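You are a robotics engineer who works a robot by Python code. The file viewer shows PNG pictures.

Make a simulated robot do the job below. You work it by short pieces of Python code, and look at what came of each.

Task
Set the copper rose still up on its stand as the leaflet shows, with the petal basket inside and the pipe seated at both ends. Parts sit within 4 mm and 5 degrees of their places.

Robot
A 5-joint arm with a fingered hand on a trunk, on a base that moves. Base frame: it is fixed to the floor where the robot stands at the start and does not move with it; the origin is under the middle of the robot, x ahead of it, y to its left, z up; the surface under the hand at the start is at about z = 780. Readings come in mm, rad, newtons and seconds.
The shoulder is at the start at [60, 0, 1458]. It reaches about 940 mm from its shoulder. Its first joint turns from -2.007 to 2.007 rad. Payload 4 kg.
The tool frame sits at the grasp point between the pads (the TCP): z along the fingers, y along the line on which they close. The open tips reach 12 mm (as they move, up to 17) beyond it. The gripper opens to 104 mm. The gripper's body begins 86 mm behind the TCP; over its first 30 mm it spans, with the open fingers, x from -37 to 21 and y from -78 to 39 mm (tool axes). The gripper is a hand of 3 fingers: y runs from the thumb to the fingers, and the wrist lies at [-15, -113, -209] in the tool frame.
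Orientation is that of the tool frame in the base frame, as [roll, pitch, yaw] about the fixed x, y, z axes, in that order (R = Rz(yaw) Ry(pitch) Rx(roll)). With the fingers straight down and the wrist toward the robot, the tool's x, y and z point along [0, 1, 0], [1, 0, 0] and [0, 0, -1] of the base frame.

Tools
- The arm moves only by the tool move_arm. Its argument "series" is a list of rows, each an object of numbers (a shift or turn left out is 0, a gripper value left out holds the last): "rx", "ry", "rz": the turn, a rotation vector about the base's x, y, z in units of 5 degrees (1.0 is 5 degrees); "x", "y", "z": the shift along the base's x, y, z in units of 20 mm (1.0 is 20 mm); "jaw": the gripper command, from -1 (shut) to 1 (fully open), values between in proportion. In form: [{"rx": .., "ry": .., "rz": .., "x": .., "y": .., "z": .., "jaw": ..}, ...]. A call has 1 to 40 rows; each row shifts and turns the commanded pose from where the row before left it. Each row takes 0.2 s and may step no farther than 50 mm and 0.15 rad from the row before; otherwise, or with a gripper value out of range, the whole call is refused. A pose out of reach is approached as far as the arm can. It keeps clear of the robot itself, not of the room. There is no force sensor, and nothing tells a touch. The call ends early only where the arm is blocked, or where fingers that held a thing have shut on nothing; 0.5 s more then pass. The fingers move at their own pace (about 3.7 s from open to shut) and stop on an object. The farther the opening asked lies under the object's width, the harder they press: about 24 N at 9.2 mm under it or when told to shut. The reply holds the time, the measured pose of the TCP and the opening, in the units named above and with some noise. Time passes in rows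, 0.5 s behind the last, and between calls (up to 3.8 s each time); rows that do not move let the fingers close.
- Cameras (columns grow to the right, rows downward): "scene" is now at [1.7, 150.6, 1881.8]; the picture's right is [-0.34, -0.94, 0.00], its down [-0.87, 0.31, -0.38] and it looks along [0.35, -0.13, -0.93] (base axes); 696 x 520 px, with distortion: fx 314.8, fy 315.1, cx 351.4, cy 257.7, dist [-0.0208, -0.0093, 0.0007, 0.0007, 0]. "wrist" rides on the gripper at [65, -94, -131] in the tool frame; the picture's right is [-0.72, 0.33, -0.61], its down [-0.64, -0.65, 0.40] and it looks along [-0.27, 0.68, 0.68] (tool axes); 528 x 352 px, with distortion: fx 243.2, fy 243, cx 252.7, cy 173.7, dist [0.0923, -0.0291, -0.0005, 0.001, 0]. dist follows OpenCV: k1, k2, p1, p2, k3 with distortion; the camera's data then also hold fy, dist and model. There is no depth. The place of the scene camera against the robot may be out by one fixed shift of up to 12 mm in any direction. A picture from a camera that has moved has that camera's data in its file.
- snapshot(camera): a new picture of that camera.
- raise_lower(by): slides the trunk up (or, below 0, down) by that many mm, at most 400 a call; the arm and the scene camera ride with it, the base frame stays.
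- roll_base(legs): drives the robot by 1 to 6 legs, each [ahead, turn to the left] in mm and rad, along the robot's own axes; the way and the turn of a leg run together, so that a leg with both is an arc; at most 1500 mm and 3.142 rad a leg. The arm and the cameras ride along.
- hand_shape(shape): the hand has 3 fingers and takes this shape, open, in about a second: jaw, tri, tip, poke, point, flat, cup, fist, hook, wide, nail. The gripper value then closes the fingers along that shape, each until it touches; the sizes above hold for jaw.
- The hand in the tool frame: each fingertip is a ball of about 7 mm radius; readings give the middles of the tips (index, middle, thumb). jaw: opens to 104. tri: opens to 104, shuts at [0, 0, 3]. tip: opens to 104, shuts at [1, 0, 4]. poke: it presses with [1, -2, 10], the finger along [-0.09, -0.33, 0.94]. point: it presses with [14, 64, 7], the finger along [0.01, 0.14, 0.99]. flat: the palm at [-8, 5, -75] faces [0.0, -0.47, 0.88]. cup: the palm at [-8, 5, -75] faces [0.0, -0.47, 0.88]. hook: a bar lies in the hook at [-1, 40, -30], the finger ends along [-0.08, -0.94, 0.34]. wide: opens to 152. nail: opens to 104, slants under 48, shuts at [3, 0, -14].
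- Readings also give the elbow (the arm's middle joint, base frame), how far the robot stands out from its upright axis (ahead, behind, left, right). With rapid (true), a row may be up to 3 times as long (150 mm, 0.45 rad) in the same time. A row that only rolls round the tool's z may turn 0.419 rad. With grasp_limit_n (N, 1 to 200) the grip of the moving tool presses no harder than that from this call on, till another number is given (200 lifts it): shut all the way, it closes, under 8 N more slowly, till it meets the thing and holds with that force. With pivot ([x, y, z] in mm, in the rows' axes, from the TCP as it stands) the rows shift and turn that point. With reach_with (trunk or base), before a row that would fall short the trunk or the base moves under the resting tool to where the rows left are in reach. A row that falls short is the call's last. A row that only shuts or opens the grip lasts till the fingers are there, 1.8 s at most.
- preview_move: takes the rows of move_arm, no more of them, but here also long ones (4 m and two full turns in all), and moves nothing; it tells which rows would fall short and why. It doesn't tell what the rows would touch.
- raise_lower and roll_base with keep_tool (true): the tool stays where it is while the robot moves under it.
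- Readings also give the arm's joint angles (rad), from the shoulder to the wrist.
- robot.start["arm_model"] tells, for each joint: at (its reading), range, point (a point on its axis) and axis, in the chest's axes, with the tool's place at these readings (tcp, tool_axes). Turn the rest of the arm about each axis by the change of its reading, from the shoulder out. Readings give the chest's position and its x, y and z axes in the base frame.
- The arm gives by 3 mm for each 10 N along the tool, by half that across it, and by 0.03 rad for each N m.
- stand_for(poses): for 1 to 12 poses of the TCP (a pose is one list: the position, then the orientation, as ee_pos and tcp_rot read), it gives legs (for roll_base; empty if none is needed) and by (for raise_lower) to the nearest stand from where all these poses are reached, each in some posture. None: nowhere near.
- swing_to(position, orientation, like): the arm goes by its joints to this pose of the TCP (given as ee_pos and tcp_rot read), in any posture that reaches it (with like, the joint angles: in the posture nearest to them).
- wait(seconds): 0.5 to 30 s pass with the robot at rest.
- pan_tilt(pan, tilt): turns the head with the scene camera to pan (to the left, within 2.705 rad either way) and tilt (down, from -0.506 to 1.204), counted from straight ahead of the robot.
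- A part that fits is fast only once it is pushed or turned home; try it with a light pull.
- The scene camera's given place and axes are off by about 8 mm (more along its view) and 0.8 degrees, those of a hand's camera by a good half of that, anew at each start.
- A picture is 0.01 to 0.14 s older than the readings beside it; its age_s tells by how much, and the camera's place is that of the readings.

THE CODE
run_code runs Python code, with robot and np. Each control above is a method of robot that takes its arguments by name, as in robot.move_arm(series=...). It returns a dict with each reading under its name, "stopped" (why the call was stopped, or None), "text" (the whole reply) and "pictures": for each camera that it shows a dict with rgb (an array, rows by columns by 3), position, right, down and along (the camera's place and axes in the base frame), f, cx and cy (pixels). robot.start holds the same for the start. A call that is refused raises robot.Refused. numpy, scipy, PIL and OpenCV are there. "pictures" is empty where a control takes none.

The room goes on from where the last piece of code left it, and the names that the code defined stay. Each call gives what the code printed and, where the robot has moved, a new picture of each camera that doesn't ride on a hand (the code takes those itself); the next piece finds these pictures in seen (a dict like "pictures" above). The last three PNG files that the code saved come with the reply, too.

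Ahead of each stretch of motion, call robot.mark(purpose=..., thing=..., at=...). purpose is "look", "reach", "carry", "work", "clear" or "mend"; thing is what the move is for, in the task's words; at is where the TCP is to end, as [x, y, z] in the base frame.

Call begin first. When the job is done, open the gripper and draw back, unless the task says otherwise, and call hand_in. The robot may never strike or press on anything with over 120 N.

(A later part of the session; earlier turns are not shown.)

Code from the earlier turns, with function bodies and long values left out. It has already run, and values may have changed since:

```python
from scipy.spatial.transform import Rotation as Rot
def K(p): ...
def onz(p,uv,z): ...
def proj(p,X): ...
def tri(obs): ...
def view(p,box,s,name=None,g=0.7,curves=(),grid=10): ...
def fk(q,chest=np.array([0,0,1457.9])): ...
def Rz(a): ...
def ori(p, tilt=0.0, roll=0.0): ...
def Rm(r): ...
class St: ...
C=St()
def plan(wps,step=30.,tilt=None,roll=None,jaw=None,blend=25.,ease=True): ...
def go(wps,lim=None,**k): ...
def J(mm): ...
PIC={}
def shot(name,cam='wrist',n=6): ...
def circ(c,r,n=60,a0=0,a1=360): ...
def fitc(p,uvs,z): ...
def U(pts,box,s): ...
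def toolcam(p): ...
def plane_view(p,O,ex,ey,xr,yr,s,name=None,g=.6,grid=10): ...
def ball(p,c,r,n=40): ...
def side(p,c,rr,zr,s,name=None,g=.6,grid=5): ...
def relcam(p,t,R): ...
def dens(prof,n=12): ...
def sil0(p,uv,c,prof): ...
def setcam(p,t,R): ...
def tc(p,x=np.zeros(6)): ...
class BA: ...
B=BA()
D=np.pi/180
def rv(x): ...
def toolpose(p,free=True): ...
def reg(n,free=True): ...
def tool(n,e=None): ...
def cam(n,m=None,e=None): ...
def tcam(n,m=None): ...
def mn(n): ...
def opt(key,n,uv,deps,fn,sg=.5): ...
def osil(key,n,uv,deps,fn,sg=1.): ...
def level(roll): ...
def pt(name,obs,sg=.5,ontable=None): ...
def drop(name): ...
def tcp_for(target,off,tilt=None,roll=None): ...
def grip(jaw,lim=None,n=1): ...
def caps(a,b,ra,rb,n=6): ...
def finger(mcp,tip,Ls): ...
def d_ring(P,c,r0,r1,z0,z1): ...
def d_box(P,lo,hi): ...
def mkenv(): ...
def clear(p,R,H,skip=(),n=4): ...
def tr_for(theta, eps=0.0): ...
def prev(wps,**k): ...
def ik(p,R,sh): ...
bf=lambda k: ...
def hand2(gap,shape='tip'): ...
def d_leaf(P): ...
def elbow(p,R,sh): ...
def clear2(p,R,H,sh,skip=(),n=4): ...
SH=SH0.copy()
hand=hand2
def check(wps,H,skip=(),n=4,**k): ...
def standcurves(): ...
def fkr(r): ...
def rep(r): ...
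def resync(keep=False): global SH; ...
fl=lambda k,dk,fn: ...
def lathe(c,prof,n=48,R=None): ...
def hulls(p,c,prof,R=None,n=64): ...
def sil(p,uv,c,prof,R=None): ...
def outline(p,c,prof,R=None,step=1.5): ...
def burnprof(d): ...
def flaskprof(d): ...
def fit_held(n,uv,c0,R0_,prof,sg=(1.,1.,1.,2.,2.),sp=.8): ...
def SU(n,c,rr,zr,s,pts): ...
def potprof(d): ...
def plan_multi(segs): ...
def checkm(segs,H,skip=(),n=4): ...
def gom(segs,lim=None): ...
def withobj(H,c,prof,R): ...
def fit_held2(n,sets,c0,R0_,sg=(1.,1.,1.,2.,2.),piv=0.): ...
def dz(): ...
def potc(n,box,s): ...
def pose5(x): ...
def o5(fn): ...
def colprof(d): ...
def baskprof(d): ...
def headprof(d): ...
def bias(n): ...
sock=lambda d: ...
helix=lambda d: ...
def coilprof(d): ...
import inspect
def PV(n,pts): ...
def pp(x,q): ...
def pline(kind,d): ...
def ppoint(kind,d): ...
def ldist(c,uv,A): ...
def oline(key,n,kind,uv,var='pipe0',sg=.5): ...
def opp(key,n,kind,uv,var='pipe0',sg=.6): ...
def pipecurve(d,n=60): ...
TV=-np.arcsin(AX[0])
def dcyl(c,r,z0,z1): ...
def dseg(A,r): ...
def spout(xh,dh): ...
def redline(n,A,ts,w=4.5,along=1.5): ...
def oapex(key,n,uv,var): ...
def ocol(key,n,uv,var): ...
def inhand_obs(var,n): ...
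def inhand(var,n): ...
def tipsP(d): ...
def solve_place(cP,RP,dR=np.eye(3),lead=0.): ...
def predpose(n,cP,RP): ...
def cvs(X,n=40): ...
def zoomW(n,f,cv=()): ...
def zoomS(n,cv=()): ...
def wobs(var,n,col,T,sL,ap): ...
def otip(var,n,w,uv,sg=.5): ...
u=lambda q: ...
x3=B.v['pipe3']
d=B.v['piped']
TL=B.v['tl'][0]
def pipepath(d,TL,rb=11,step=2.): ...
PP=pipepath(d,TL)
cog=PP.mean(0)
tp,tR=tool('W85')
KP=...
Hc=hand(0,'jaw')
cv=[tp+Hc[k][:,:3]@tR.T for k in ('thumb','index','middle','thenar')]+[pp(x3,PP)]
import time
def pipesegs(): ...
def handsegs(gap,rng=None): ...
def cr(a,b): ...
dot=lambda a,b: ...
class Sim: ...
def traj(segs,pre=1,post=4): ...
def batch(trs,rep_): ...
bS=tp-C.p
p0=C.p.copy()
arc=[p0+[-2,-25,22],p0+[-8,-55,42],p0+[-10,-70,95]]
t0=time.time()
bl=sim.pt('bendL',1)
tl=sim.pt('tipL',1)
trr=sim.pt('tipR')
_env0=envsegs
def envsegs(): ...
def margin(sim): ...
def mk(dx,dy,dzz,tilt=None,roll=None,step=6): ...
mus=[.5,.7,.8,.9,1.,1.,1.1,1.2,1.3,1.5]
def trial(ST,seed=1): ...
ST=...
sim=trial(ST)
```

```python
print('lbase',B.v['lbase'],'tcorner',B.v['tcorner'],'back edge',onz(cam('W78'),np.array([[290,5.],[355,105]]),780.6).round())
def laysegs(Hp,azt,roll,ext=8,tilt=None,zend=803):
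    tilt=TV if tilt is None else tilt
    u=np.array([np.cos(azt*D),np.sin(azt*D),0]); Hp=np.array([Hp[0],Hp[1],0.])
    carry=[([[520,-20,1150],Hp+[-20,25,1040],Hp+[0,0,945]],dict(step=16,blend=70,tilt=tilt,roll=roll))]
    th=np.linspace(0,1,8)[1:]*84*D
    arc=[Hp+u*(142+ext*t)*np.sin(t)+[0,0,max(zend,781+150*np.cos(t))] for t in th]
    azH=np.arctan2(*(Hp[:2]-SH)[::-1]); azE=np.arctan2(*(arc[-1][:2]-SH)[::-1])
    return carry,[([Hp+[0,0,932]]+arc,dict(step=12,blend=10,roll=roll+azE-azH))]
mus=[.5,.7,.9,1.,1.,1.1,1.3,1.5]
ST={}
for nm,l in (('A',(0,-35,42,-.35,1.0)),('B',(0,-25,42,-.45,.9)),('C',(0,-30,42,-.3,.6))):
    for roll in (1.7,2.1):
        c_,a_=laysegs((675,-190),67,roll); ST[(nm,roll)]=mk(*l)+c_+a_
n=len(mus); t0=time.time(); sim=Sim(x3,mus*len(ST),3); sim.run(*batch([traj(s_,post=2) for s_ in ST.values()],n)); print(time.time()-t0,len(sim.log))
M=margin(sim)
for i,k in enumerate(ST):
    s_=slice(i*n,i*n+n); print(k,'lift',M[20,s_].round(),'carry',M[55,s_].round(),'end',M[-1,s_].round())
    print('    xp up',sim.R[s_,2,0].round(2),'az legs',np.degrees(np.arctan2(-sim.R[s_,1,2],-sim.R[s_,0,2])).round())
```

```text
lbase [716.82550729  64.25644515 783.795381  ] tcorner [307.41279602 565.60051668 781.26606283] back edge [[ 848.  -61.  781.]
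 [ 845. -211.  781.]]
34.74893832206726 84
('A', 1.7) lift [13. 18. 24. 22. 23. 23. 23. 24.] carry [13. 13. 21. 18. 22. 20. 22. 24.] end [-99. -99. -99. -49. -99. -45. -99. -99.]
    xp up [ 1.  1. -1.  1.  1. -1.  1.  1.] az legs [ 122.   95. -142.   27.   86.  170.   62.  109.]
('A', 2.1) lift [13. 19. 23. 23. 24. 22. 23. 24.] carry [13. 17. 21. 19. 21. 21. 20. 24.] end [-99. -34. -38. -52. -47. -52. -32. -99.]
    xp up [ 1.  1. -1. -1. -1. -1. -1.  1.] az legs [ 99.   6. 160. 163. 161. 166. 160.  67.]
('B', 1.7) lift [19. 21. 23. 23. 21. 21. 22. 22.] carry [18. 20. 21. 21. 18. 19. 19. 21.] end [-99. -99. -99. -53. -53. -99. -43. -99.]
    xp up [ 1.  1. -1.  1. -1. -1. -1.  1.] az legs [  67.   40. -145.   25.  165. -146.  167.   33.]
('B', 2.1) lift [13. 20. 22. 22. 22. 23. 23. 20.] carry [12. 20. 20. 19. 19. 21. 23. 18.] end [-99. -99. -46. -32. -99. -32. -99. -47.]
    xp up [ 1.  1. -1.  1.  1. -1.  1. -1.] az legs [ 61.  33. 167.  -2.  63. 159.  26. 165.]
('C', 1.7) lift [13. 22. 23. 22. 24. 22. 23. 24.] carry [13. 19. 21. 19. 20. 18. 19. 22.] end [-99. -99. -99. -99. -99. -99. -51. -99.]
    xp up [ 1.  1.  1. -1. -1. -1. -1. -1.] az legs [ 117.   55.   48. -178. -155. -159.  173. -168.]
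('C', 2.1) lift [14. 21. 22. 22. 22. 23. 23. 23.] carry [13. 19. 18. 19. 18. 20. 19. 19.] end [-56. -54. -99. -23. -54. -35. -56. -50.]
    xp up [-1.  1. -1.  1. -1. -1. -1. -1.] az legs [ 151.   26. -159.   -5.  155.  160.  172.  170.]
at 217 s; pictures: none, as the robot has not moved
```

```python
def st_(sim,k,i):
    p,R,hp,hR=[a[i] for a in sim.log[k]]; f=lambda n_:p+R@(np.array(KP[n_])-cog); t=lambda n_:(hR.T@(f(n_)-hp)).round()
    return f"row {k} tcp {hp.round()} bend {t('bendL')} tip {t('tipL')} legaz {np.degrees(np.arctan2(-R[1,2],-R[0,2])):.0f} xaz {np.degrees(np.arctan2(hR[1,0],hR[0,0])):.0f} bendR {f('bendR').round()} tipR {f('tipR').round()}"
for i in (24,25,26,27,28,30):
    print(st_(sim,20,i)); print(st_(sim,55,i))
for k in range(56,84,2): print(st_(sim,k,27))
```

```text
row 20 tcp [ 425.   96. 1152.] bend [-23.  12. -16.] tip [13. -4. -7.] legaz 105 xaz 78 bendR [ 427.   98. 1015.] tipR [ 409.  167. 1015.]
row 55 tcp [ 674. -186.  957.] bend [-24.  11. -14.] tip [12. -3. -8.] legaz -3 xaz -24 bendR [ 668. -188.  819.] tipR [ 739. -191.  815.]
row 20 tcp [ 425.   96. 1152.] bend [-19.   2. -14.] tip [ 20.  -0. -10.] legaz 83 xaz 78 bendR [ 428.   98. 1017.] tipR [ 436.  168. 1014.]
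row 55 tcp [ 674. -186.  957.] bend [-20.   1. -11.] tip [ 20.   2. -13.] legaz -28 xaz -24 bendR [ 667. -191.  822.] tipR [ 730. -224.  814.]
row 20 tcp [ 425.   96. 1152.] bend [-17.  -0. -14.] tip [ 22.  -0. -10.] legaz 80 xaz 78 bendR [ 427.   96. 1018.] tipR [ 439.  166. 1012.]
row 55 tcp [ 674. -186.  957.] bend [-18.  -4.  -8.] tip [ 20.   4. -15.] legaz -40 xaz -24 bendR [ 666. -187.  822.] tipR [ 719. -233.  813.]
row 20 tcp [ 425.   96. 1152.] bend [-18.  -0. -15.] tip [ 22.   0. -11.] legaz 80 xaz 78 bendR [ 427.   95. 1019.] tipR [ 440.  165. 1013.]
row 55 tcp [ 674. -186.  957.] bend [-19.  -5.  -7.] tip [ 19.   5. -17.] legaz -45 xaz -24 bendR [ 670. -190.  822.] tipR [ 720. -240.  815.]
row 20 tcp [ 425.   96. 1152.] bend [-18.  -1. -13.] tip [ 22.   2. -11.] legaz 75 xaz 78 bendR [ 427.   98. 1017.] tipR [ 445.  167. 1013.]
row 55 tcp [ 674. -186.  957.] bend [-18.  -4.  -7.] tip [ 19.   6. -15.] legaz -45 xaz -24 bendR [ 671. -181.  822.] tipR [ 722. -231.  812.]
row 20 tcp [ 425.   96. 1152.] bend [-16.   1. -15.] tip [23.  0. -9.] legaz 84 xaz 78 bendR [ 428.   92. 1018.] tipR [ 436.  162. 1010.]
row 55 tcp [ 674. -186.  957.] bend [-17.  -1. -12.] tip [ 23.   3. -11.] legaz -28 xaz -24 bendR [ 654. -185.  824.] tipR [ 715. -218.  807.]
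row 56 tcp [ 676. -188.  950.] bend [-19.  -5.  -7.] tip [ 18.   5. -17.] legaz -46 xaz -26 bendR [ 671. -192.  815.] tipR [ 720. -243.  808.]
row 58 tcp [ 677. -189.  938.] bend [-19.  -5.  -7.] tip [ 18.   6. -17.] legaz -49 xaz -27 bendR [ 673. -195.  803.] tipR [ 720. -248.  797.]
row 60 tcp [ 680. -182.  930.] bend [-19.  -5.  -6.] tip [ 18.   6. -18.] legaz -49 xaz -27 bendR [ 676. -190.  794.] tipR [ 723. -244.  789.]
row 62 tcp [ 687. -167.  927.] bend [-19.  -5.  -6.] tip [ 18.   6. -18.] legaz -50 xaz -26 bendR [ 686. -174.  792.] tipR [ 732. -228.  788.]
row 64 tcp [ 694. -149.  922.] bend [-19.  -6.  -4.] tip [ 15.   6. -20.] legaz -55 xaz -26 bendR [ 691. -167.  787.] tipR [ 732. -225.  787.]
row 66 tcp [ 702. -130.  914.] bend [-100.   20.  146.] tip [-100.   -9.  118.] legaz 29 xaz -25 bendR [ 690. -156.  812.] tipR [ 698. -156.  883.]
row 68 tcp [ 710. -112.  902.] bend [-68.   7. 139.] tip [-34.  -8. 151.] legaz -2 xaz -25 bendR [ 700. -155.  787.] tipR [ 771. -161.  786.]
row 70 tcp [717. -95. 887.] bend [-68.  12. 117.] tip [-33.  -3. 128.] legaz -2 xaz -25 bendR [ 700. -155.  787.] tipR [ 771. -161.  786.]
row 72 tcp [723. -81. 871.] bend [-67.  15.  94.] tip [-32.  -0. 106.] legaz -2 xaz -25 bendR [ 700. -155.  787.] tipR [ 771. -161.  786.]
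row 74 tcp [728. -69. 853.] bend [-67.  14.  72.] tip [-32.  -0.  84.] legaz -2 xaz -25 bendR [ 700. -155.  787.] tipR [ 771. -161.  786.]
row 76 tcp [732. -61. 835.] bend [-67.  11.  52.] tip [-32.  -4.  64.] legaz -2 xaz -25 bendR [ 700. -155.  787.] tipR [ 771. -161.  786.]
row 78 tcp [735. -54. 820.] bend [-66.   8.  35.] tip [-32.  -7.  47.] legaz -2 xaz -26 bendR [ 700. -155.  787.] tipR [ 771. -161.  786.]
row 80 tcp [736. -50. 807.] bend [-66.   4.  22.] tip [-32. -11.  34.] legaz -2 xaz -26 bendR [ 700. -155.  787.] tipR [ 771. -161.  786.]
row 82 tcp [737. -49. 802.] bend [-66.   2.  17.] tip [-32. -13.  29.] legaz -2 xaz -26 bendR [ 700. -155.  787.] tipR [ 771. -161.  786.]
at 217 s; pictures: none, as the robot has not moved
```

```python
src=inspect.getsource(Sim.run)
old=src[src.index("                        l=lam[:,k]-"):src.index("                s.v=V[:,:3]")]
new='''                        l0=np.maximum(lam[:,k,0]-(dot(Jm[:,k,0],V)+bb[:,k,0])/km[:,k,0],0); V+=(l0-lam[:,k,0])[:,None]*MJ[:,k,0]; lam[:,k,0]=l0
                        l=lam[:,k,1:]-((Jm[:,k,1:]@V[...,None])[...,0]+bb[:,k,1:])/km[:,k,1:]; l*=np.minimum(1,mu[:,k]*l0/(np.hypot(l[:,0],l[:,1])+1e-9))[:,None]
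                        V+=((l-lam[:,k,1:])[:,None]@MJ[:,k,1:])[:,0]; lam[:,k,1:]=l
'''
import textwrap; RUNSRC=textwrap.dedent(src.replace(old,new)); exec(RUNSRC); Sim.run=run
ST={}
for nm,l in (('B',(0,-25,42,-.45,.9)),):
    for roll,ext,tl_ in ((1.7,8,TV),(2.1,8,TV),(1.9,0,TV),(1.9,-6,TV),(1.9,16,TV),(1.9,4,TV-.2)):
        c_,a_=laysegs((675,-190),67,roll,ext,tl_); ST[(nm,roll,ext,round(tl_,2))]=mk(*l)+c_+a_
n=len(mus); t0=time.time(); sim=Sim(x3,mus*len(ST),3); sim.run(*batch([traj(s_,post=2) for s_ in ST.values()],n)); print(time.time()-t0,len(sim.log))
M=margin(sim)
for i,k in enumerate(ST):
    s_=slice(i*n,i*n+n); print(k,'lift',M[20,s_].round(),'carry',M[55,s_].round(),'end',M[-1,s_].round())
    print('    xp up',sim.R[s_,2,0].round(2),'az legs',np.degrees(np.arctan2(-sim.R[s_,1,2],-sim.R[s_,0,2])).round())
```

```text
36.21659469604492 85
('B', 1.7, 8, np.float64(-0.65)) lift [13. 20. 22. 21. 20. 22. 20. 22.] carry [12. 19. 21. 17. 16. 20. 20. 20.] end [-99. -99. -99. -99. -57. -99. -99. -99.]
    xp up [ 1. -1.  1. -1.  1. -1.  1.  1.] az legs [ 114. -164.   29. -148.   14. -166.   77.   53.]
('B', 2.1, 8, np.float64(-0.65)) lift [12. 21. 22. 21. 22. 21. 22. 22.] carry [12. 19. 19. 18. 20. 17. 20. 22.] end [-99. -54. -99. -99. -51. -52. -99. -99.]
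    xp up [ 1. -1.  1. -1. -1.  1.  1. -1.] az legs [  89.  162.   33. -177.  159.   10.   38. -168.]
('B', 1.9, 0, np.float64(-0.65)) lift [18. 19. 21. 22. 21. 21. 22. 22.] carry [13. 17. 22. 21. 18. 18. 19. 22.] end [-99. -46. -99. -99. -51. -11. -38. -99.]
    xp up [ 1.  1.  1. -1. -1.  1. -1.  1.] az legs [ 92.  15.  38. 155. 170.  -3. 165.  57.]
('B', 1.9, -6, np.float64(-0.65)) lift [14. 20. 21. 22. 21. 23. 23. 21.] carry [12. 18. 20. 19. 19. 19. 23. 17.] end [-99. -99. -17. -99. -99. -99. -99. -99.]
    xp up [ 1.  1.  1. -1. -1.  1. -1.  1.] az legs [  83.   47.   -5. -135.  169.   13. -169.   94.]
('B', 1.9, 16, np.float64(-0.65)) lift [12. 20. 21. 21. 22. 21. 22. 23.] carry [12. 18. 21. 18. 18. 17. 18. 21.] end [-99. -41. -99. -46. -48. -99. -99. -44.]
    xp up [ 1.  1.  1. -1.  1.  1. -1. -1.] az legs [ 96.   7.  38. 166.   9.  19. 174. 167.]
('B', 1.9, 4, np.float64(-0.85)) lift [15. 17. 21. 22. 21. 21. 22. 23.] carry [15. 15. 17. 17. 15. 17. 17. 22.] end [-99. -39. -31. -99. -52. -46. -37. -99.]
    xp up [ 1. -1. -1. -1. -1. -1. -1.  1.] az legs [ 32. 164. 159. 178. 155. 165. 166.   2.]
at 217 s; pictures: none, as the robot has not moved
```

```python
for i in (17,19,20):
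    for k in range(58,84,2): print(st_(sim,k,i))
    print()
```

```text
row 58 tcp [ 677. -189.  938.] bend [-19.  -5.  -6.] tip [ 17.   7. -18.] legaz -41 xaz -16 bendR [ 673. -192.  803.] tipR [ 726. -239.  796.]
row 60 tcp [ 680. -182.  930.] bend [-19.  -5.  -6.] tip [ 16.   7. -18.] legaz -42 xaz -16 bendR [ 675. -188.  794.] tipR [ 728. -235.  787.]
row 62 tcp [ 687. -166.  927.] bend [-19.  -5.  -5.] tip [ 16.   7. -18.] legaz -42 xaz -15 bendR [ 681. -176.  791.] tipR [ 733. -223.  786.]
row 64 tcp [ 695. -148.  921.] bend [-19.  -7.  -3.] tip [ 13.   8. -21.] legaz -50 xaz -15 bendR [ 687. -170.  787.] tipR [ 732. -225.  787.]
row 66 tcp [ 703. -129.  912.] bend [-72.   2. 156.] tip [-60. -27. 132.] legaz 6 xaz -14 bendR [ 690. -160.  803.] tipR [ 718. -161.  869.]
row 68 tcp [ 710. -111.  899.] bend [-68.   3. 138.] tip [-36. -15. 152.] legaz 15 xaz -14 bendR [ 724. -147.  787.] tipR [ 793. -132.  786.]
row 70 tcp [717. -95. 883.] bend [-71.   6. 115.] tip [-38. -11. 129.] legaz 15 xaz -14 bendR [ 724. -147.  787.] tipR [ 793. -132.  786.]
row 72 tcp [723. -83. 865.] bend [-73.   6.  93.] tip [-41. -11. 107.] legaz 15 xaz -14 bendR [ 724. -147.  787.] tipR [ 793. -132.  786.]
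row 74 tcp [727. -73. 846.] bend [-75.   4.  71.] tip [-42. -14.  85.] legaz 15 xaz -14 bendR [ 724. -147.  787.] tipR [ 793. -132.  786.]
row 76 tcp [729. -66. 828.] bend [-76.  -1.  52.] tip [-44. -19.  67.] legaz 15 xaz -14 bendR [ 724. -147.  787.] tipR [ 793. -132.  786.]
row 78 tcp [731. -62. 813.] bend [-77.  -6.  37.] tip [-45. -24.  52.] legaz 15 xaz -15 bendR [ 724. -147.  787.] tipR [ 793. -132.  786.]
row 80 tcp [732. -59. 802.] bend [-78. -10.  26.] tip [-46. -28.  41.] legaz 15 xaz -15 bendR [ 724. -147.  787.] tipR [ 793. -132.  786.]
row 82 tcp [732. -59. 802.] bend [-78. -10.  26.] tip [-46. -28.  41.] legaz 15 xaz -15 bendR [ 724. -147.  787.] tipR [ 793. -132.  786.]

row 58 tcp [ 677. -189.  938.] bend [-18.  -4.  -7.] tip [ 20.   6. -15.] legaz -35 xaz -16 bendR [ 673. -187.  802.] tipR [ 731. -227.  793.]
row 60 tcp [ 680. -182.  930.] bend [-21.  -4.  -5.] tip [ 16.   7. -15.] legaz -37 xaz -16 bendR [ 675. -183.  793.] tipR [ 732. -226.  785.]
row 62 tcp [ 687. -166.  927.] bend [-23.  -3.  -5.] tip [ 14.   6. -16.] legaz -36 xaz -15 bendR [ 675. -183.  790.] tipR [ 733. -225.  786.]
row 64 tcp [ 695. -148.  921.] bend [-23.  -6.  -2.] tip [ 11.   6. -19.] legaz -46 xaz -15 bendR [ 681. -177.  787.] tipR [ 730. -229.  788.]
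row 66 tcp [ 703. -129.  912.] bend [-15. -30.  97.] tip [-32. -32.  61.] legaz -139 xaz -14 bendR [ 686. -171.  784.] tipR [ 648. -207.  831.]
row 68 tcp [ 710. -111.  899.] bend [-13.   2. 139.] tip [-51.  -6. 146.] legaz 155 xaz -14 bendR [ 637. -149.  787.] tipR [ 571. -123.  786.]
row 70 tcp [717. -95. 883.] bend [-15.   6. 116.] tip [-53.  -2. 123.] legaz 155 xaz -14 bendR [ 637. -149.  787.] tipR [ 571. -123.  786.]
row 72 tcp [723. -83. 865.] bend [-18.   6.  93.] tip [-56.  -2. 100.] legaz 155 xaz -14 bendR [ 637. -149.  787.] tipR [ 571. -123.  786.]
row 74 tcp [727. -73. 846.] bend [-20.   3.  72.] tip [-58.  -5.  79.] legaz 155 xaz -14 bendR [ 637. -149.  787.] tipR [ 571. -123.  786.]
row 76 tcp [729. -66. 828.] bend [-21.  -2.  53.] tip [-59. -10.  60.] legaz 155 xaz -14 bendR [ 637. -149.  787.] tipR [ 571. -123.  786.]
row 78 tcp [731. -62. 813.] bend [-22.  -7.  38.] tip [-60. -15.  45.] legaz 155 xaz -15 bendR [ 637. -149.  787.] tipR [ 571. -123.  786.]
row 80 tcp [732. -59. 802.] bend [-22. -12.  27.] tip [-61. -19.  34.] legaz 155 xaz -15 bendR [ 637. -149.  787.] tipR [ 571. -123.  786.]
row 82 tcp [732. -59. 802.] bend [-22. -12.  27.] tip [-61. -19.  34.] legaz 155 xaz -15 bendR [ 637. -149.  787.] tipR [ 571. -123.  786.]

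row 58 tcp [ 677. -189.  938.] bend [-19.  -4.  -5.] tip [ 17.   8. -15.] legaz -39 xaz -16 bendR [ 673. -188.  801.] tipR [ 728. -232.  793.]
row 60 tcp [ 680. -182.  930.] bend [-20.  -4.  -5.] tip [ 16.   8. -16.] legaz -41 xaz -16 bendR [ 676. -184.  793.] tipR [ 730. -231.  785.]
row 62 tcp [ 687. -166.  927.] bend [-20.  -4.  -4.] tip [ 15.   8. -17.] legaz -41 xaz -15 bendR [ 677. -183.  790.] tipR [ 730. -230.  786.]
row 64 tcp [ 695. -148.  921.] bend [-20.  -6.  -1.] tip [ 12.   8. -21.] legaz -51 xaz -15 bendR [ 682. -178.  787.] tipR [ 726. -234.  789.]
row 66 tcp [ 703. -129.  912.] bend [-15. -29.  97.] tip [-48. -27.  74.] legaz -164 xaz -14 bendR [ 687. -173.  784.] tipR [ 624. -193.  810.]
row 68 tcp [ 710. -111.  899.] bend [ -1.   2. 139.] tip [-41.   2. 140.] legaz 170 xaz -14 bendR [ 682. -168.  787.] tipR [ 611. -159.  786.]
row 70 tcp [717. -95. 883.] bend [ -4.   6. 116.] tip [-44.   5. 117.] legaz 170 xaz -14 bendR [ 682. -168.  787.] tipR [ 611. -159.  786.]
row 72 tcp [723. -83. 865.] bend [-6.  6. 93.] tip [-46.   5.  94.] legaz 170 xaz -14 bendR [ 682. -168.  787.] tipR [ 611. -159.  786.]
row 74 tcp [727. -73. 846.] bend [-8.  3. 72.] tip [-48.   3.  73.] legaz 170 xaz -14 bendR [ 682. -168.  787.] tipR [ 611. -159.  786.]
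row 76 tcp [729. -66. 828.] bend [-10.  -2.  53.] tip [-49.  -2.  54.] legaz 170 xaz -14 bendR [ 682. -168.  787.] tipR [ 611. -159.  786.]
row 78 tcp [731. -62. 813.] bend [-10.  -8.  39.] tip [-50.  -7.  39.] legaz 170 xaz -15 bendR [ 682. -168.  787.] tipR [ 611. -159.  786.]
row 80 tcp [732. -59. 802.] bend [-11. -11.  30.] tip [-51. -12.  29.] legaz 170 xaz -15 bendR [ 681. -167.  784.] tipR [ 611. -159.  787.]
row 82 tcp [732. -59. 802.] bend [-11. -10.  29.] tip [-51. -12.  27.] legaz 170 xaz -15 bendR [ 680. -168.  784.] tipR [ 610. -159.  790.]
at 217 s; pictures: none, as the robot has not moved
```

```python
import copy
L1=mk(0,-25,42,-.45,.9)
mus=[.6,.8,1.,1.,1.2,1.5]; n=len(mus)
sim1=Sim(x3,mus,5); sim1.run(*batch([traj(L1,post=6)],n))
def fork(s,k):
    t=copy.copy(s); t.N=s.N*k; t.log=[]
    for a in ('mu','R','p','v','w','j','ha','hb'): v_=getattr(s,a); setattr(t,a,np.concatenate([v_]*k))
    t.E=[a[:0] for a in s.E]; return t
n1=len(plan_multi(L1)[0])
def trial2(ST):
    t0=time.time(); s=fork(sim1,len(ST)); trs=[[a[n1:] for a in traj(L1+v_,pre=0,post=2)] for v_ in ST.values()]; s.run(*batch(trs,n),dt=.004); print(time.time()-t0)
    M=margin(s)
    for i,k in enumerate(ST):
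        s_=slice(i*n,i*n+n); print(k,'carry',M[30,s_].round().astype(int),'min',M[30:,s_].min(0).round().astype(int),'up',s.R[s_,2,0].round().astype(int),'az',np.degrees(np.arctan2(-s.R[s_,1,2],-s.R[s_,0,2])).round().astype(int))
    return s
ST={}
for roll in (-1.,-.5,0,.4,.9,1.2,1.5,2.0):
    for dt_ in (-.45,-.2,0,.25):
        c_,a_=laysegs((675,-190),67,roll,0,TV+dt_); ST[(roll,dt_)]=c_+a_
sim=trial2(ST)
```

```text
19.717591285705566
(-1.0, -0.45) carry [20 21 22 20 21 22] min [-99 -99 -99 -99 -99 -99] up [-1 -1 -1 -1 -1 -1] az [55 58 72 60 71 83]
(-1.0, -0.2) carry [20 19 21 20 21 22] min [-99 -99 -99 -99 -99 -99] up [-1 -1 -1 -1 -1 -1] az [67 61 62 58 67 72]
(-1.0, 0) carry [19 18 21 19 20 22] min [-99 -99 -99 -99 -99 -99] up [-1 -1 -1 -1 -1 -1] az [60 81 96 81 82 90]
(-1.0, 0.25) carry [18 19 20 19 19 21] min [-99 -99 -99 -99 -99 -99] up [-1 -1 -1 -1 -1  1] az [ 76  92  69  64  93 -67]
(-0.5, -0.45) carry [19 16 21 18 19 13] min [-99 -99 -99 -99 -99 -99] up [-1 -1 -1 -1 -1 -1] az [63 12 33 47 48 40]
(-0.5, -0.2) carry [18 17 20 16 18 22] min [-99 -99 -99 -99 -99 -99] up [-1 -1 -1 -1 -1 -1] az [32 39 48 15 42 43]
(-0.5, 0) carry [19 18 21 19 20 22] min [-99 -99 -99 -99 -99 -99] up [ 1 -1 -1 -1  1 -1] az [-132   65   81   77 -156   54]
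(-0.5, 0.25) carry [19 16 20 19 19 21] min [-99 -99 -99 -99 -99 -99] up [ 1 -1  1 -1 -1  1] az [-128   83 -142   63   57  -98]
(0, -0.45) carry [12 14 14 12 19 20] min [-99 -99 -99 -99 -99 -99] up [-1 -1 -1 -1 -1 -1] az [-37 -33 -37 -39 -28 -21]
(0, -0.2) carry [16 15 18 16 20 21] min [-99 -99 -99 -99 -99 -99] up [-1 -1  1 -1 -1 -1] az [-17 -20 159 -20  -9 -14]
(0, 0) carry [19 17 20 18 19 21] min [-99 -99 -99 -99 -99 -99] up [ 1 -1  1 -1 -1  1] az [173   3 160   6   6 163]
(0, 0.25) carry [19 13 21 18 20 21] min [-99 -99 -99 -99 -99 -99] up [ 1 -1 -1 -1 -1 -1] az [160  51   9  -7   2  20]
(0.4, -0.45) carry [12 10 12  9 17 19] min [-99 -99 -99 -99 -99 -99] up [-1 -1  1 -1 -1 -1] az [-53 -68  75 -83 -53 -47]
(0.4, -0.2) carry [16 15 18 16 18 21] min [-99 -99 -99 -99 -99 -99] up [ 1 -1  1  1 -1 -1] az [127 -67 133 143 -28 -25]
(0.4, 0) carry [19 17 20 18 19 21] min [-99 -99 -99 -99 -99 -99] up [ 1 -1  1  1  1  1] az [158 -47 146 133 130 137]
(0.4, 0.25) carry [19 13 21 19 20 22] min [-99 -99 -99 -99 -99 -99] up [ 1  1  1 -1 -1  1] az [158 174 135 -26 -28 141]
(0.9, -0.45) carry [12 10 12 10 15 18] min [-99 -99 -99 -99 -99 -99] up [ 1 -1 -1 -1  1 -1] az [  57 -155 -169 -165   94  -45]
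(0.9, -0.2) carry [16 15 18 16 18 21] min [-99 -99 -99 -99 -99 -99] up [ 1 -1 -1 -1  1  1] az [  60 -122 -120 -126   97  121]
(0.9, 0) carry [19 18 20 18 19 21] min [-99 -99 -99 -99 -99 -99] up [1 1 1 1 1 1] az [121 135 123 118 122 119]
(0.9, 0.25) carry [19 19 21 19 21 22] min [-99 -99 -99 -99 -99 -99] up [1 1 1 1 1 1] az [107 141 114  88  90  94]
(1.2, -0.45) carry [12 10 15 11 16 18] min [-99 -99 -99 -99 -99 -99] up [-1  1  1 -1  1  1] az [-178   -2   21  178   64   55]
(1.2, -0.2) carry [17 16 18 17 18 21] min [-99 -99 -99 -99 -99 -99] up [-1 -1 -1 -1  1  1] az [-152 -124 -142 -152   86   96]
(1.2, 0) carry [19 18 21 19 20 22] min [-99 -99 -99 -99 -99 -99] up [1 1 1 1 1 1] az [100 114 100 111 105 104]
(1.2, 0.25) carry [20 19 22 20 21 22] min [-99 -99 -99 -99 -99 -99] up [ 1  1  1  1  1 -1] az [101 118 104  69  94 -79]
(1.5, -0.45) carry [13 14 15 15 16 18] min [-99 -99 -99 -99 -99 -99] up [-1 -1 -1  1  1 -1] az [ 165  165  167   32    2 -144]
(1.5, -0.2) carry [17 16 18 16 19 21] min [-99 -99 -99 -99 -99 -99] up [ 1  1 -1 -1 -1  1] az [  16   14 -168 -164 -147   77]
(1.5, 0) carry [20 18 21 19 21 22] min [-99 -99 -99 -99 -99 -99] up [1 1 1 1 1 1] az [92 98 54 63 73 87]
(1.5, 0.25) carry [20 20 22 20 22 23] min [-99 -99 -99 -99 -99 -99] up [1 1 1 1 1 1] az [81 95 91 50 86 80]
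(2.0, -0.45) carry [14 14 15 15 17 19] min [-99 -99 -99 -99 -99 -99] up [-1  1  1  1  1 -1] az [155   0  17  23  30 154]
(2.0, -0.2) carry [17 16 20 16 20 21] min [-99 -99 -99 -99 -99 -99] up [ 1  1 -1  1  1 -1] az [  32   -8  163   24   54 -175]
(2.0, 0) carry [19 19 21 17 21 22] min [-99 -99 -99 -99 -99 -99] up [1 1 1 1 1 1] az [49 52 44 38 50 70]
(2.0, 0.25) carry [21 20 23 21 22 23] min [-99 -99 -99 -99 -99 -99] up [1 1 1 1 1 1] az [63 71 64 53 66 59]
at 217 s; pictures: none, as the robot has not moved
```

```python
c_,a_=laysegs((675,-190),67,2.0,0,TV)
s=fork(sim1,1); TPp,TRr=batch([[a[n1:] for a in traj(L1+c_+a_,pre=0,post=2)]],n)
s.run(TPp[:44],TRr[:44],dt=.004); print(st_(s,-1,2))
def sub(TPp,TRr,m):
    P=[];R=[]
    for i in range(len(TPp)-1):
        w=Rot.from_matrix(TRr[i+1]@TRr[i].transpose(0,2,1)).as_rotvec()
        for t in np.arange(m)/m: P.append(TPp[i]+(TPp[i+1]-TPp[i])*t); R.append(Rot.from_rotvec(w*t).as_matrix()@TRr[i])
    return np.array(P),np.array(R)
s.log=[]; s.run(*sub(TPp[43:52],TRr[43:52],5),dt=.002,rowt=.04)
for k in range(len(s.log)): print(st_(s,k,2))
```

```text
row -1 tcp [ 687. -166.  927.] bend [-19.  -1.  -9.] tip [ 20.   3. -16.] legaz -32 xaz -21 bendR [ 683. -173.  792.] tipR [ 744. -210.  786.]
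row 0 tcp [ 688. -164.  926.] bend [-21.  -1.  -9.] tip [ 17.   4. -16.] legaz -33 xaz -21 bendR [ 684. -171.  791.] tipR [ 744. -210.  786.]
row 1 tcp [ 689. -162.  926.] bend [-24.  -1.  -7.] tip [ 14.   4. -16.] legaz -35 xaz -21 bendR [ 685. -170.  790.] tipR [ 743. -211.  786.]
row 2 tcp [ 689. -160.  925.] bend [-25.  -1.  -7.] tip [ 13.   4. -16.] legaz -35 xaz -21 bendR [ 685. -170.  789.] tipR [ 743. -211.  786.]
row 3 tcp [ 690. -159.  925.] bend [-26.  -1.  -6.] tip [ 12.   4. -16.] legaz -35 xaz -21 bendR [ 685. -170.  789.] tipR [ 743. -211.  787.]
row 4 tcp [ 691. -157.  924.] bend [-27.  -1.  -6.] tip [ 11.   4. -16.] legaz -35 xaz -21 bendR [ 685. -170.  788.] tipR [ 744. -211.  787.]
row 5 tcp [ 692. -155.  924.] bend [-28.  -1.  -5.] tip [ 10.   3. -15.] legaz -35 xaz -21 bendR [ 685. -169.  787.] tipR [ 744. -211.  787.]
row 6 tcp [ 692. -153.  923.] bend [-30.  -2.  -5.] tip [  8.   3. -15.] legaz -35 xaz -20 bendR [ 685. -169.  787.] tipR [ 743. -211.  788.]
row 7 tcp [ 693. -151.  922.] bend [-31.  -3.  -4.] tip [  6.   1. -15.] legaz -36 xaz -20 bendR [ 685. -169.  787.] tipR [ 743. -211.  789.]
row 8 tcp [ 694. -150.  922.] bend [-35.  -4.  -2.] tip [  3.  -0. -14.] legaz -36 xaz -20 bendR [ 685. -169.  786.] tipR [ 743. -211.  790.]
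row 9 tcp [ 695. -148.  921.] bend [-41.  -5.   2.] tip [ -4.  -2. -13.] legaz -38 xaz -20 bendR [ 686. -168.  786.] tipR [ 741. -212.  794.]
row 10 tcp [ 696. -146.  920.] bend [-51.  -7.  10.] tip [-15.  -5.  -8.] legaz -39 xaz -20 bendR [ 685. -168.  785.] tipR [ 739. -212.  799.]
row 11 tcp [ 696. -144.  920.] bend [-65.  -8.  23.] tip [-31. -11.   3.] legaz -39 xaz -20 bendR [ 685. -167.  784.] tipR [ 737. -210.  807.]
row 12 tcp [ 697. -142.  919.] bend [-81.  -9.  43.] tip [-50. -17.  20.] legaz -34 xaz -20 bendR [ 685. -167.  784.] tipR [ 736. -203.  818.]
row 13 tcp [ 698. -140.  918.] bend [-100.   -3.   71.] tip [-72. -21.  49.] legaz -22 xaz -20 bendR [ 685. -166.  784.] tipR [ 736. -188.  828.]
row 14 tcp [ 699. -138.  917.] bend [-117.   15.  109.] tip [-94. -14.  94.] legaz 5 xaz -20 bendR [ 685. -164.  784.] tipR [ 737. -163.  832.]
row 15 tcp [ 700. -136.  916.] bend [-125.   37.  137.] tip [-105.    5.  148.] legaz 32 xaz -20 bendR [ 692. -154.  799.] tipR [ 752. -121.  820.]
row 16 tcp [ 700. -135.  915.] bend [-122.   30.  129.] tip [-105.    9.  158.] legaz 39 xaz -20 bendR [ 714. -136.  804.] tipR [769. -96. 785.]
row 17 tcp [ 701. -133.  914.] bend [-114.   26.  130.] tip [-100.   -1.  156.] legaz 43 xaz -20 bendR [ 728. -128.  792.] tipR [782. -82. 784.]
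row 18 tcp [ 702. -131.  913.] bend [-111.   29.  137.] tip [-97.  -0. 160.] legaz 43 xaz -20 bendR [ 732. -125.  787.] tipR [787. -79. 786.]
row 19 tcp [ 703. -129.  912.] bend [-111.   29.  134.] tip [-97.   0. 157.] legaz 43 xaz -20 bendR [ 732. -125.  787.] tipR [787. -79. 786.]
row 20 tcp [ 704. -127.  911.] bend [-111.   30.  132.] tip [-97.   1. 155.] legaz 43 xaz -20 bendR [ 732. -125.  787.] tipR [787. -79. 786.]
row 21 tcp [ 704. -125.  910.] bend [-111.   31.  130.] tip [-97.   2. 153.] legaz 43 xaz -20 bendR [ 732. -125.  787.] tipR [787. -79. 786.]
row 22 tcp [ 705. -124.  908.] bend [-112.   32.  128.] tip [-97.   3. 151.] legaz 43 xaz -20 bendR [ 732. -125.  787.] tipR [787. -79. 786.]
row 23 tcp [ 706. -122.  907.] bend [-112.   33.  126.] tip [-97.   3. 149.] legaz 43 xaz -20 bendR [ 732. -125.  787.] tipR [787. -79. 786.]
row 24 tcp [ 707. -120.  906.] bend [-112.   33.  124.] tip [-97.   4. 147.] legaz 43 xaz -20 bendR [ 732. -125.  787.] tipR [787. -79. 786.]
row 25 tcp [ 707. -118.  905.] bend [-112.   34.  122.] tip [-97.   5. 144.] legaz 43 xaz -20 bendR [ 732. -125.  787.] tipR [787. -79. 786.]
row 26 tcp [ 708. -116.  903.] bend [-112.   35.  120.] tip [-97.   6. 142.] legaz 43 xaz -19 bendR [ 732. -125.  787.] tipR [787. -79. 786.]
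row 27 tcp [ 709. -115.  902.] bend [-112.   35.  117.] tip [-97.   6. 140.] legaz 43 xaz -19 bendR [ 732. -125.  787.] tipR [787. -79. 786.]
row 28 tcp [ 710. -113.  901.] bend [-112.   36.  115.] tip [-97.   7. 138.] legaz 43 xaz -19 bendR [ 732. -125.  787.] tipR [787. -79. 786.]
row 29 tcp [ 710. -111.  899.] bend [-112.   37.  113.] tip [-97.   8. 136.] legaz 43 xaz -19 bendR [ 732. -125.  787.] tipR [787. -79. 786.]
row 30 tcp [ 711. -109.  898.] bend [-112.   37.  111.] tip [-98.   8. 133.] legaz 43 xaz -19 bendR [ 732. -125.  787.] tipR [787. -79. 786.]
row 31 tcp [ 712. -108.  896.] bend [-112.   37.  108.] tip [-98.   8. 131.] legaz 43 xaz -19 bendR [ 732. -125.  787.] tipR [787. -79. 786.]
row 32 tcp [ 712. -106.  894.] bend [-112.   38.  106.] tip [-98.   9. 129.] legaz 43 xaz -19 bendR [ 732. -125.  787.] tipR [787. -79. 786.]
row 33 tcp [ 713. -105.  893.] bend [-113.   38.  104.] tip [-98.   9. 126.] legaz 43 xaz -19 bendR [ 732. -125.  787.] tipR [787. -79. 786.]
row 34 tcp [ 714. -103.  891.] bend [-113.   39.  101.] tip [-98.  10. 124.] legaz 43 xaz -19 bendR [ 732. -125.  787.] tipR [787. -79. 786.]
row 35 tcp [ 714. -101.  890.] bend [-113.   39.   99.] tip [-98.  10. 122.] legaz 43 xaz -19 bendR [ 732. -125.  787.] tipR [787. -79. 786.]
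row 36 tcp [ 715. -100.  888.] bend [-113.   39.   97.] tip [-98.  10. 119.] legaz 43 xaz -19 bendR [ 732. -125.  787.] tipR [787. -79. 786.]
row 37 tcp [716. -98. 886.] bend [-113.   40.   95.] tip [-98.  11. 117.] legaz 43 xaz -19 bendR [ 732. -125.  787.] tipR [787. -79. 786.]
row 38 tcp [716. -97. 885.] bend [-113.   40.   92.] tip [-98.  11. 115.] legaz 43 xaz -19 bendR [ 732. -125.  787.] tipR [787. -79. 786.]
at 217 s; pictures: none, as the robot has not moved
```

```python
def dragpath(z0,zt,k,c,zend=803):
    s=0;z=z0;P=[(0,z0)]
    while z>zend:
        ph=np.arccos(np.clip((z-781)/(zt-781),0,1)); sl=max(k,c*np.tan(ph)); ds=3/np.hypot(1,sl); s+=ds; z-=sl*ds; P.append((s,z))
    return np.array(P)
def laysegs2(E,azt,roll,tilt,k,c,z0=938,zt=922):
    u=np.array([np.cos(azt*D),np.sin(azt*D),0]); P=dragpath(z0,zt,k,c)[::-1][::4][::-1]; W=np.r_[E,0]+(P[:,:1]-P[-1,0])*u+P[:,1:]*[0,0,1]
    azH=np.arctan2(*(W[0,:2]-SH)[::-1]); azE=np.arctan2(*(W[-1,:2]-SH)[::-1])
    return [([[520,-20,1150],W[0]+[-20,25,110],W[0]],dict(step=20,blend=70,tilt=tilt,roll=roll+azH-0.1))],[(W[1:],dict(step=14,blend=5,roll=roll+azE-0.1))]
print(dragpath(938,922,.1,.6)[-1],dragpath(938,922,.15,.7)[-1])
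ST={}
for roll in (-1.6,-1.2,-.8,-.4,1.6,2.0,2.4,2.8):
    for dt_ in (-.5,-.25,0,.25,.5):
        c_,a_=laysegs2((740,-50),67,roll,TV+dt_,.1,.6); ST[(roll,dt_)]=c_+a_
sim=trial2(ST)
```

```text
[376.90474875 802.49831363] [288.00369003 802.29905006]
25.83478355407715
(-1.6, -0.5) carry [19 17 20 19 19 20] min [-99 -99 -99 -99 -99 -99] up [-1 -1 -1 -1  1 -1] az [ 93  96  90  98 -27  95]
(-1.6, -0.25) carry [19 19 21 19 20 21] min [-99 -99   3   7 -99  11] up [-1 -1 -1 -1  1 -1] az [110  90 160 162 -28 164]
(-1.6, 0) carry [17 17 20 18 18 21] min [ 7 13  9 15 11 10] up [-1 -1 -1 -1 -1 -1] az [162 164 162 164 163 168]
(-1.6, 0.25) carry [15 16 16 17 15 18] min [11 10 12  8  5  7] up [-1 -1 -1 -1 -1 -1] az [164 164 165 165 163 163]
(-1.6, 0.5) carry [14 14 16 15 15 14] min [4 4 3 2 1 6] up [-1 -1 -1 -1 -1 -1] az [163 163 168 168 163 166]
(-1.2, -0.5) carry [20 20 21 20 20 21] min [-99 -99 -99 -99 -99 -99] up [-1 -1 -1 -1 -1 -1] az [ 74 112  81  83  79  80]
(-1.2, -0.25) carry [20 17 21 20 21 22] min [-99 -99 -99 -99 -99 -99] up [-1 -1  1 -1  1  1] az [ 76  70 -74 106 -56 -71]
(-1.2, 0) carry [18 18 20 18 19 21] min [7 7 5 6 2 6] up [-1 -1 -1 -1 -1 -1] az [159 161 161 161 160 160]
(-1.2, 0.25) carry [18 17 18 17 17 20] min [7 6 8 7 6 7] up [-1 -1 -1 -1 -1 -1] az [162 162 162 163 162 165]
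(-1.2, 0.5) carry [17 16 17 16 16 17] min [ 4  3 10  9  8  0] up [-1 -1 -1 -1 -1 -1] az [161 161 165 168 165 164]
(-0.8, -0.5) carry [20 18 23 20 21 22] min [-99 -99 -99 -99 -99 -99] up [-1 -1 -1 -1 -1 -1] az [54 66 73 61 83 87]
(-0.8, -0.25) carry [20 20 21 21 21 22] min [-99 -99 -99 -99 -99 -99] up [-1 -1 -1 -1 -1 -1] az [50 69 71 69 74 87]
(-0.8, 0) carry [18 18 21 20 20 22] min [  4 -99 -99 -99 -99   0] up [-1 -1 -1 -1 -1 -1] az [156  60  61  71  65 162]
(-0.8, 0.25) carry [18 18 20 18 19 21] min [ -7 -99 -99 -99 -99   9] up [-1 -1 -1 -1 -1 -1] az [156  78  80  87  65 165]
(-0.8, 0.5) carry [18 16 19 17 18 21] min [ -1 -99 -99 -99 -99 -99] up [-1  1 -1  1 -1 -1] az [ 157  -23   43 -131   77   25]
(-0.4, -0.5) carry [18 15 22 18 19 21] min [-99 -99 -99 -99 -99 -99] up [-1 -1 -1 -1 -1 -1] az [18 13 46 50 31 45]
(-0.4, -0.25) carry [18 16 20 17 19 22] min [-99 -99 -99 -99 -99 -99] up [-1 -1 -1 -1 -1 -1] az [61 14 31 34 32 42]
(-0.4, 0) carry [18 17 20 18 20 22] min [-99 -99 -99 -99 -99 -99] up [ 1  1 -1 -1 -1 -1] az [ -69 -146   60   52   60   61]
(-0.4, 0.25) carry [19 17 20 18 19 20] min [-99 -99 -99 -99 -99 -99] up [-1 -1  1 -1 -1 -1] az [  50   64 -135   57   29   29]
(-0.4, 0.5) carry [19 17 20 18 20 21] min [-99 -99 -99 -99 -99 -99] up [-1  1  1  1  1  1] az [  23 -162 -141 -138 -133 -153]
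(1.6, -0.5) carry [12 10 11 10 15 18] min [ -9 -10  -9 -10  -7 -10] up [1 1 1 1 1 1] az [-32 -33 -33 -33 -31 -32]
(1.6, -0.25) carry [16 15 16 16 20 21] min [  4   2   0   0  -7 -10] up [1 1 1 1 1 1] az [-28 -30 -29 -29 -27 -26]
(1.6, 0) carry [19 19 21 18 21 22] min [ 13  15 -99  14   5 -99] up [1 1 1 1 1 1] az [-14 -19 104 -20 -15 109]
(1.6, 0.25) carry [19 20 22 20 21 22] min [ 13 -99  14  14 -99 -99] up [1 1 1 1 1 1] az [-14  90 -19 -18  93  88]
(1.6, 0.5) carry [19 18 20 20 19 20] min [-99 -99 -99 -99 -99 -99] up [1 1 1 1 1 1] az [ 90 119 -20  73  90  80]
(2.0, -0.5) carry [13 12 13 12 15 15] min [-10 -12 -12 -14   6   7] up [1 1 1 1 1 1] az [-12 -11  -9 -17 -33 -33]
(2.0, -0.25) carry [16 16 19 15 19 21] min [ -5 -10  11 -11  10   0] up [1 1 1 1 1 1] az [-29 -18 -32  -8 -31 -27]
(2.0, 0) carry [20 18 22 17 21 22] min [ 11   1   7  -2  13 -99] up [ 1  1  1  1  1 -1] az [-24 -24 -29 -24 -29 172]
(2.0, 0.25) carry [21 20 22 21 22 23] min [-99 -99  12  12  11  12] up [1 1 1 1 1 1] az [ 47  71 -21 -23 -22 -22]
(2.0, 0.5) carry [19 17 20 20 19 20] min [-99 -99 -99 -99 -99 -99] up [1 1 1 1 1 1] az [76 94 66 73 72 75]
(2.4, -0.5) carry [14 14 15 16 16 17] min [-50 -15  -6 -12   7   8] up [-1  1  1  1  1  1] az [161  -9 -41 -14 -31 -33]
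(2.4, -0.25) carry [16 16 19 16 18 20] min [  7 -43  11 -30 -14   8] up [ 1 -1  1 -1  1  1] az [-29 157 -32 169  -7 -34]
(2.4, 0) carry [19 18 19 17 21 22] min [-99 -12 -11 -99 -99   9] up [-1  1  1 -1 -1  1] az [156  -7  -8 162 160 -33]
(2.4, 0.25) carry [21 20 23 21 22 23] min [-16 -11 -99  -5   2   0] up [1 1 1 1 1 1] az [ -3  -9  10 -28 -27 -29]
(2.4, 0.5) carry [21 18 20 21 22 20] min [-99 -99 -99 -99  -9 -10] up [1 1 1 1 1 1] az [58 65 53 51 -1 -2]
(2.8, -0.5) carry [15 16 17 16 16 18] min [-41 -27  -2 -28  -1   0] up [-1 -1  1 -1  1  1] az [156 165 -42 164 -41 -41]
(2.8, -0.25) carry [17 17 19 16 18 20] min [-13 -99 -10 -12 -13  -7] up [ 1 -1  1  1  1  1] az [-16 159 -16 -11 -25 -38]
(2.8, 0) carry [20 17 19 17 20 22] min [-15 -99 -12 -99 -13  -9] up [ 1 -1  1 -1  1  1] az [-10 161 -16 164 -17 -23]
(2.8, 0.25) carry [22 19 23 21 21 22] min [-99 -99 -99 -99 -99 -99] up [-1 -1 -1 -1 -1 -1] az [176 160 162 162 168 160]
(2.8, 0.5) carry [22 18 23 22 23 23] min [-99 -99 -99 -99 -99 -99] up [ 1  1 -1 -1 -1 -1] az [ 29  42 177 167 174 171]
at 217 s; pictures: none, as the robot has not moved
```

```python
print('seam',onz(cam('W78'),np.array([[234,350.],[294,285]]),780.6).round())
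mus=[.1,.2,.3,.4,.6,.8,1.,1.2,1.5,2.0]
def mk2(dx,dy,dzz,tilt,roll,t2,r2,step=6):
    e=p0+[dx,dy,dzz]; m=p0+[dx*.45,dy*.45,dzz*.6]
    return [([m,e],dict(step=step,tilt=tilt,roll=roll,ease=False)),(np.r_[e[:2]+[12,-8],p0[2]+100],dict(step=step,tilt=t2,roll=r2,ease=False))]
ST={a:mk2(*a) for a in [(0,-25,42,-.45,.9,None,None),(0,-25,42,-.45,.9,-.7,.9),(0,-20,42,-.5,.6,-.68,.6),(0,-20,42,-.6,.6,-.7,.6),(0,-15,40,None,None,None,None),(0,-25,42,-.55,.9,-.7,1.0),(0,-25,42,-.4,.3,-.5,0),(15,-20,38,-.55,.8,-.7,1.0),(0,-20,42,-.65,.9,-.75,1.0)]}
sim=trial(ST,7)
```

```text
seam [[ 508. -319.  781.]
 [ 615. -326.  781.]]
16.83077049255371
(0, -25, 42, -0.45, 0.9, None, None) min [ 9 12 10 11 19 19 20 20 20 20] end [11 13 10 11 19 20 22 23 23 21] vmax 35.0
(0, -25, 42, -0.45, 0.9, -0.7, 0.9) min [ 8 10 12 12 20 18 20 20 20 20] end [12 11 13 13 20 18 21 20 21 20] vmax 37.0
(0, -20, 42, -0.5, 0.6, -0.68, 0.6) min [ 6 11 11 12 18 18 16 19 19 19] end [12 12 12 12 18 18 16 19 19 19] vmax 34.0
(0, -20, 42, -0.6, 0.6, -0.7, 0.6) min [11 10 11 12 14 16 17 20 17 20] end [12 10 11 13 14 16 18 20 17 20] vmax 34.0
(0, -15, 40, None, None, None, None) min [ 9 10 10 12 16 18 17 18 17 20] end [15 10 11 13 16 18 17 18 17 20] vmax 37.0
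(0, -25, 42, -0.55, 0.9, -0.7, 1.0) min [-99   9  10  12  19  19  18  20  19  19] end [-99  11  12  13  20  21  18  22  19  19] vmax 34.0
(0, -25, 42, -0.4, 0.3, -0.5, 0) min [10 11 11 12 19 19 18 18 16 18] end [13 12 12 12 19 19 18 18 17 18] vmax 36.0
(15, -20, 38, -0.55, 0.8, -0.7, 1.0) min [-99  11  11  12  19  17  18  20  17  19] end [-99  12  12  13  19  18  18  20  17  19] vmax 36.0
(0, -20, 42, -0.65, 0.9, -0.75, 1.0) min [-99  11  11  12  18  17  18  18  18  19] end [-99  12  12  12  18  17  18  18  18  19] vmax 39.0
at 217 s; pictures: none, as the robot has not moved
```

```python
L1=mk2(0,-25,42,-.45,.9,TV,.9,5)
checkm(L1,hand(0,'jaw'))
robot.mark(purpose='mend',thing='pipe',at=[698,-35,802])
gom(L1); print(C.last['fingertips'])
shot('W86',n=1); reg('W86'); shot('S86','scene',1); reg('S86')
view(cam('W86'),(110,80,400,352),3,'a.png',grid=20)
view(cam('S86'),(120,120,300,310),5,'b.png',grid=10,g=.6)
```

```text
joints [0.42 1.6  0.64] [0.65 1.88 1.06] rows 22
    (59.6, 'index', 'head', [418.0, 122.0, 1061.0])
    (70.7, 'thumb', 'head', [418.0, 122.0, 1061.0])
    (71.3, 'middle', 'head', [418.0, 122.0, 1061.0])
    (81.8, 'index', 'col', [418.0, 122.0, 1061.0])
t 221.9 stop None cmd [ 430.1   92.6 1153.2] ee-cmd [ 1.7  0.3 -1.2] fk-cmd [ 2.7  0.6 -2.2] gap 0.0 dR [-0.06  0.01 -0.02] q [-0.648, 0.466, 0.0, 1.62, 0.0, 1.058, 0.895] chest [4.6, -251.6, 1242.1]
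[[4.2, 4.1, 2.2], [-11.5, 3.5, 2.8], [-1.3, -3.1, 1.0]]
at 222 s; pictures: scene, a.png, b.png
```

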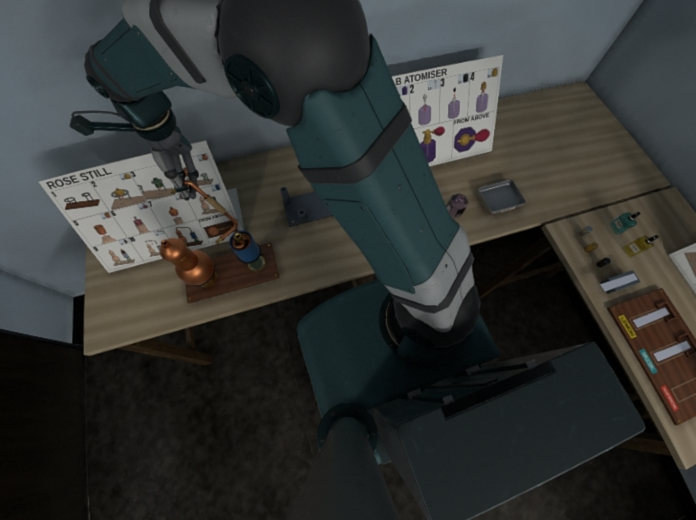

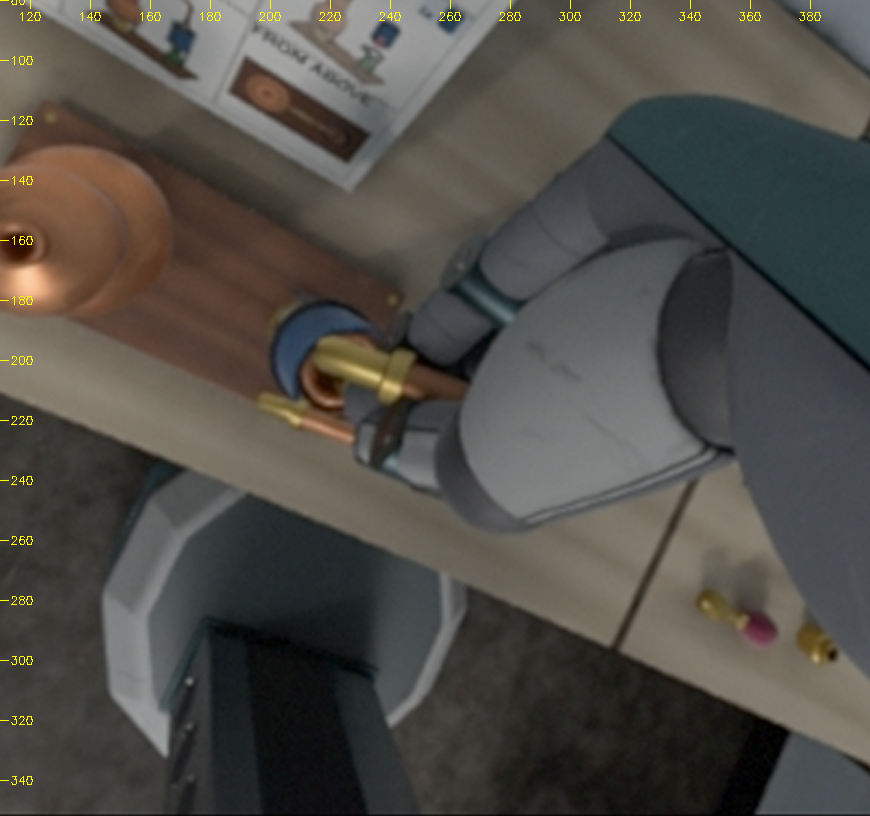

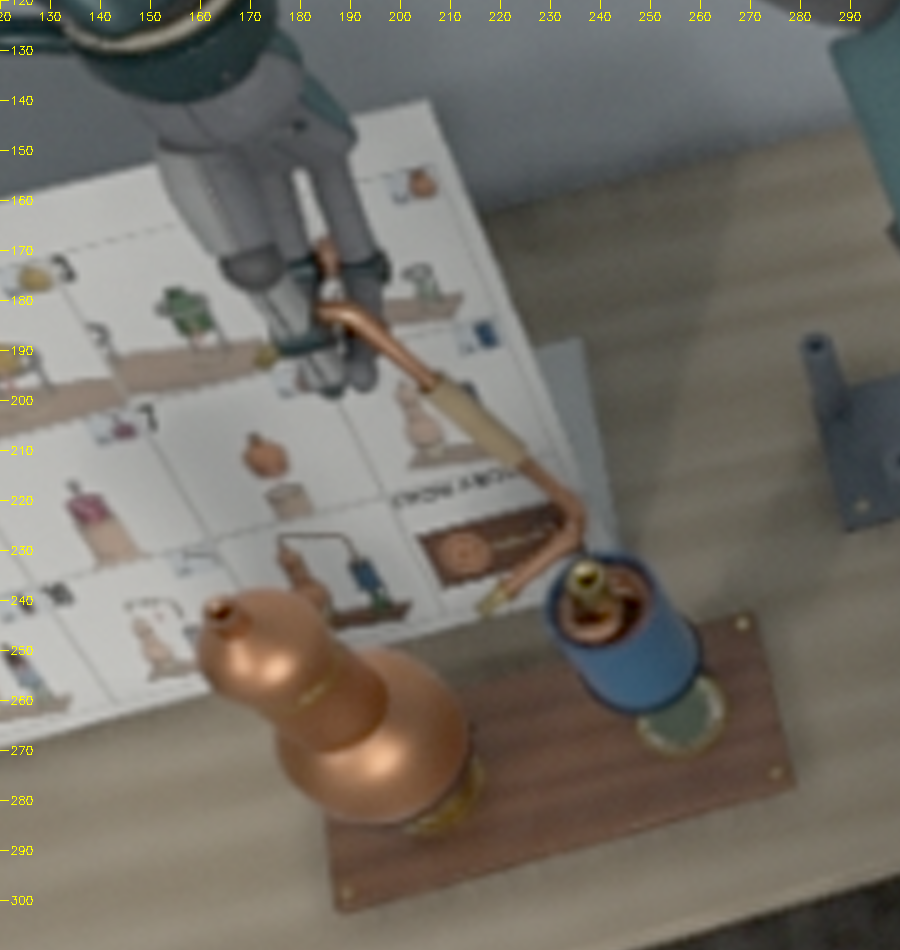

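```python
shot('W87',n=4); reg('W87'); shot('S87','scene',8); reg('S87')
bw7=(100,100,300,280); bs7=(140,150,290,310)
view(cam('W87'),bw7,6,'a.png',grid=20)
view(cam('S87'),bs7,7,'b.png',grid=10,g=.6)
```

```text
at 222 s; pictures: a.png, b.png
```

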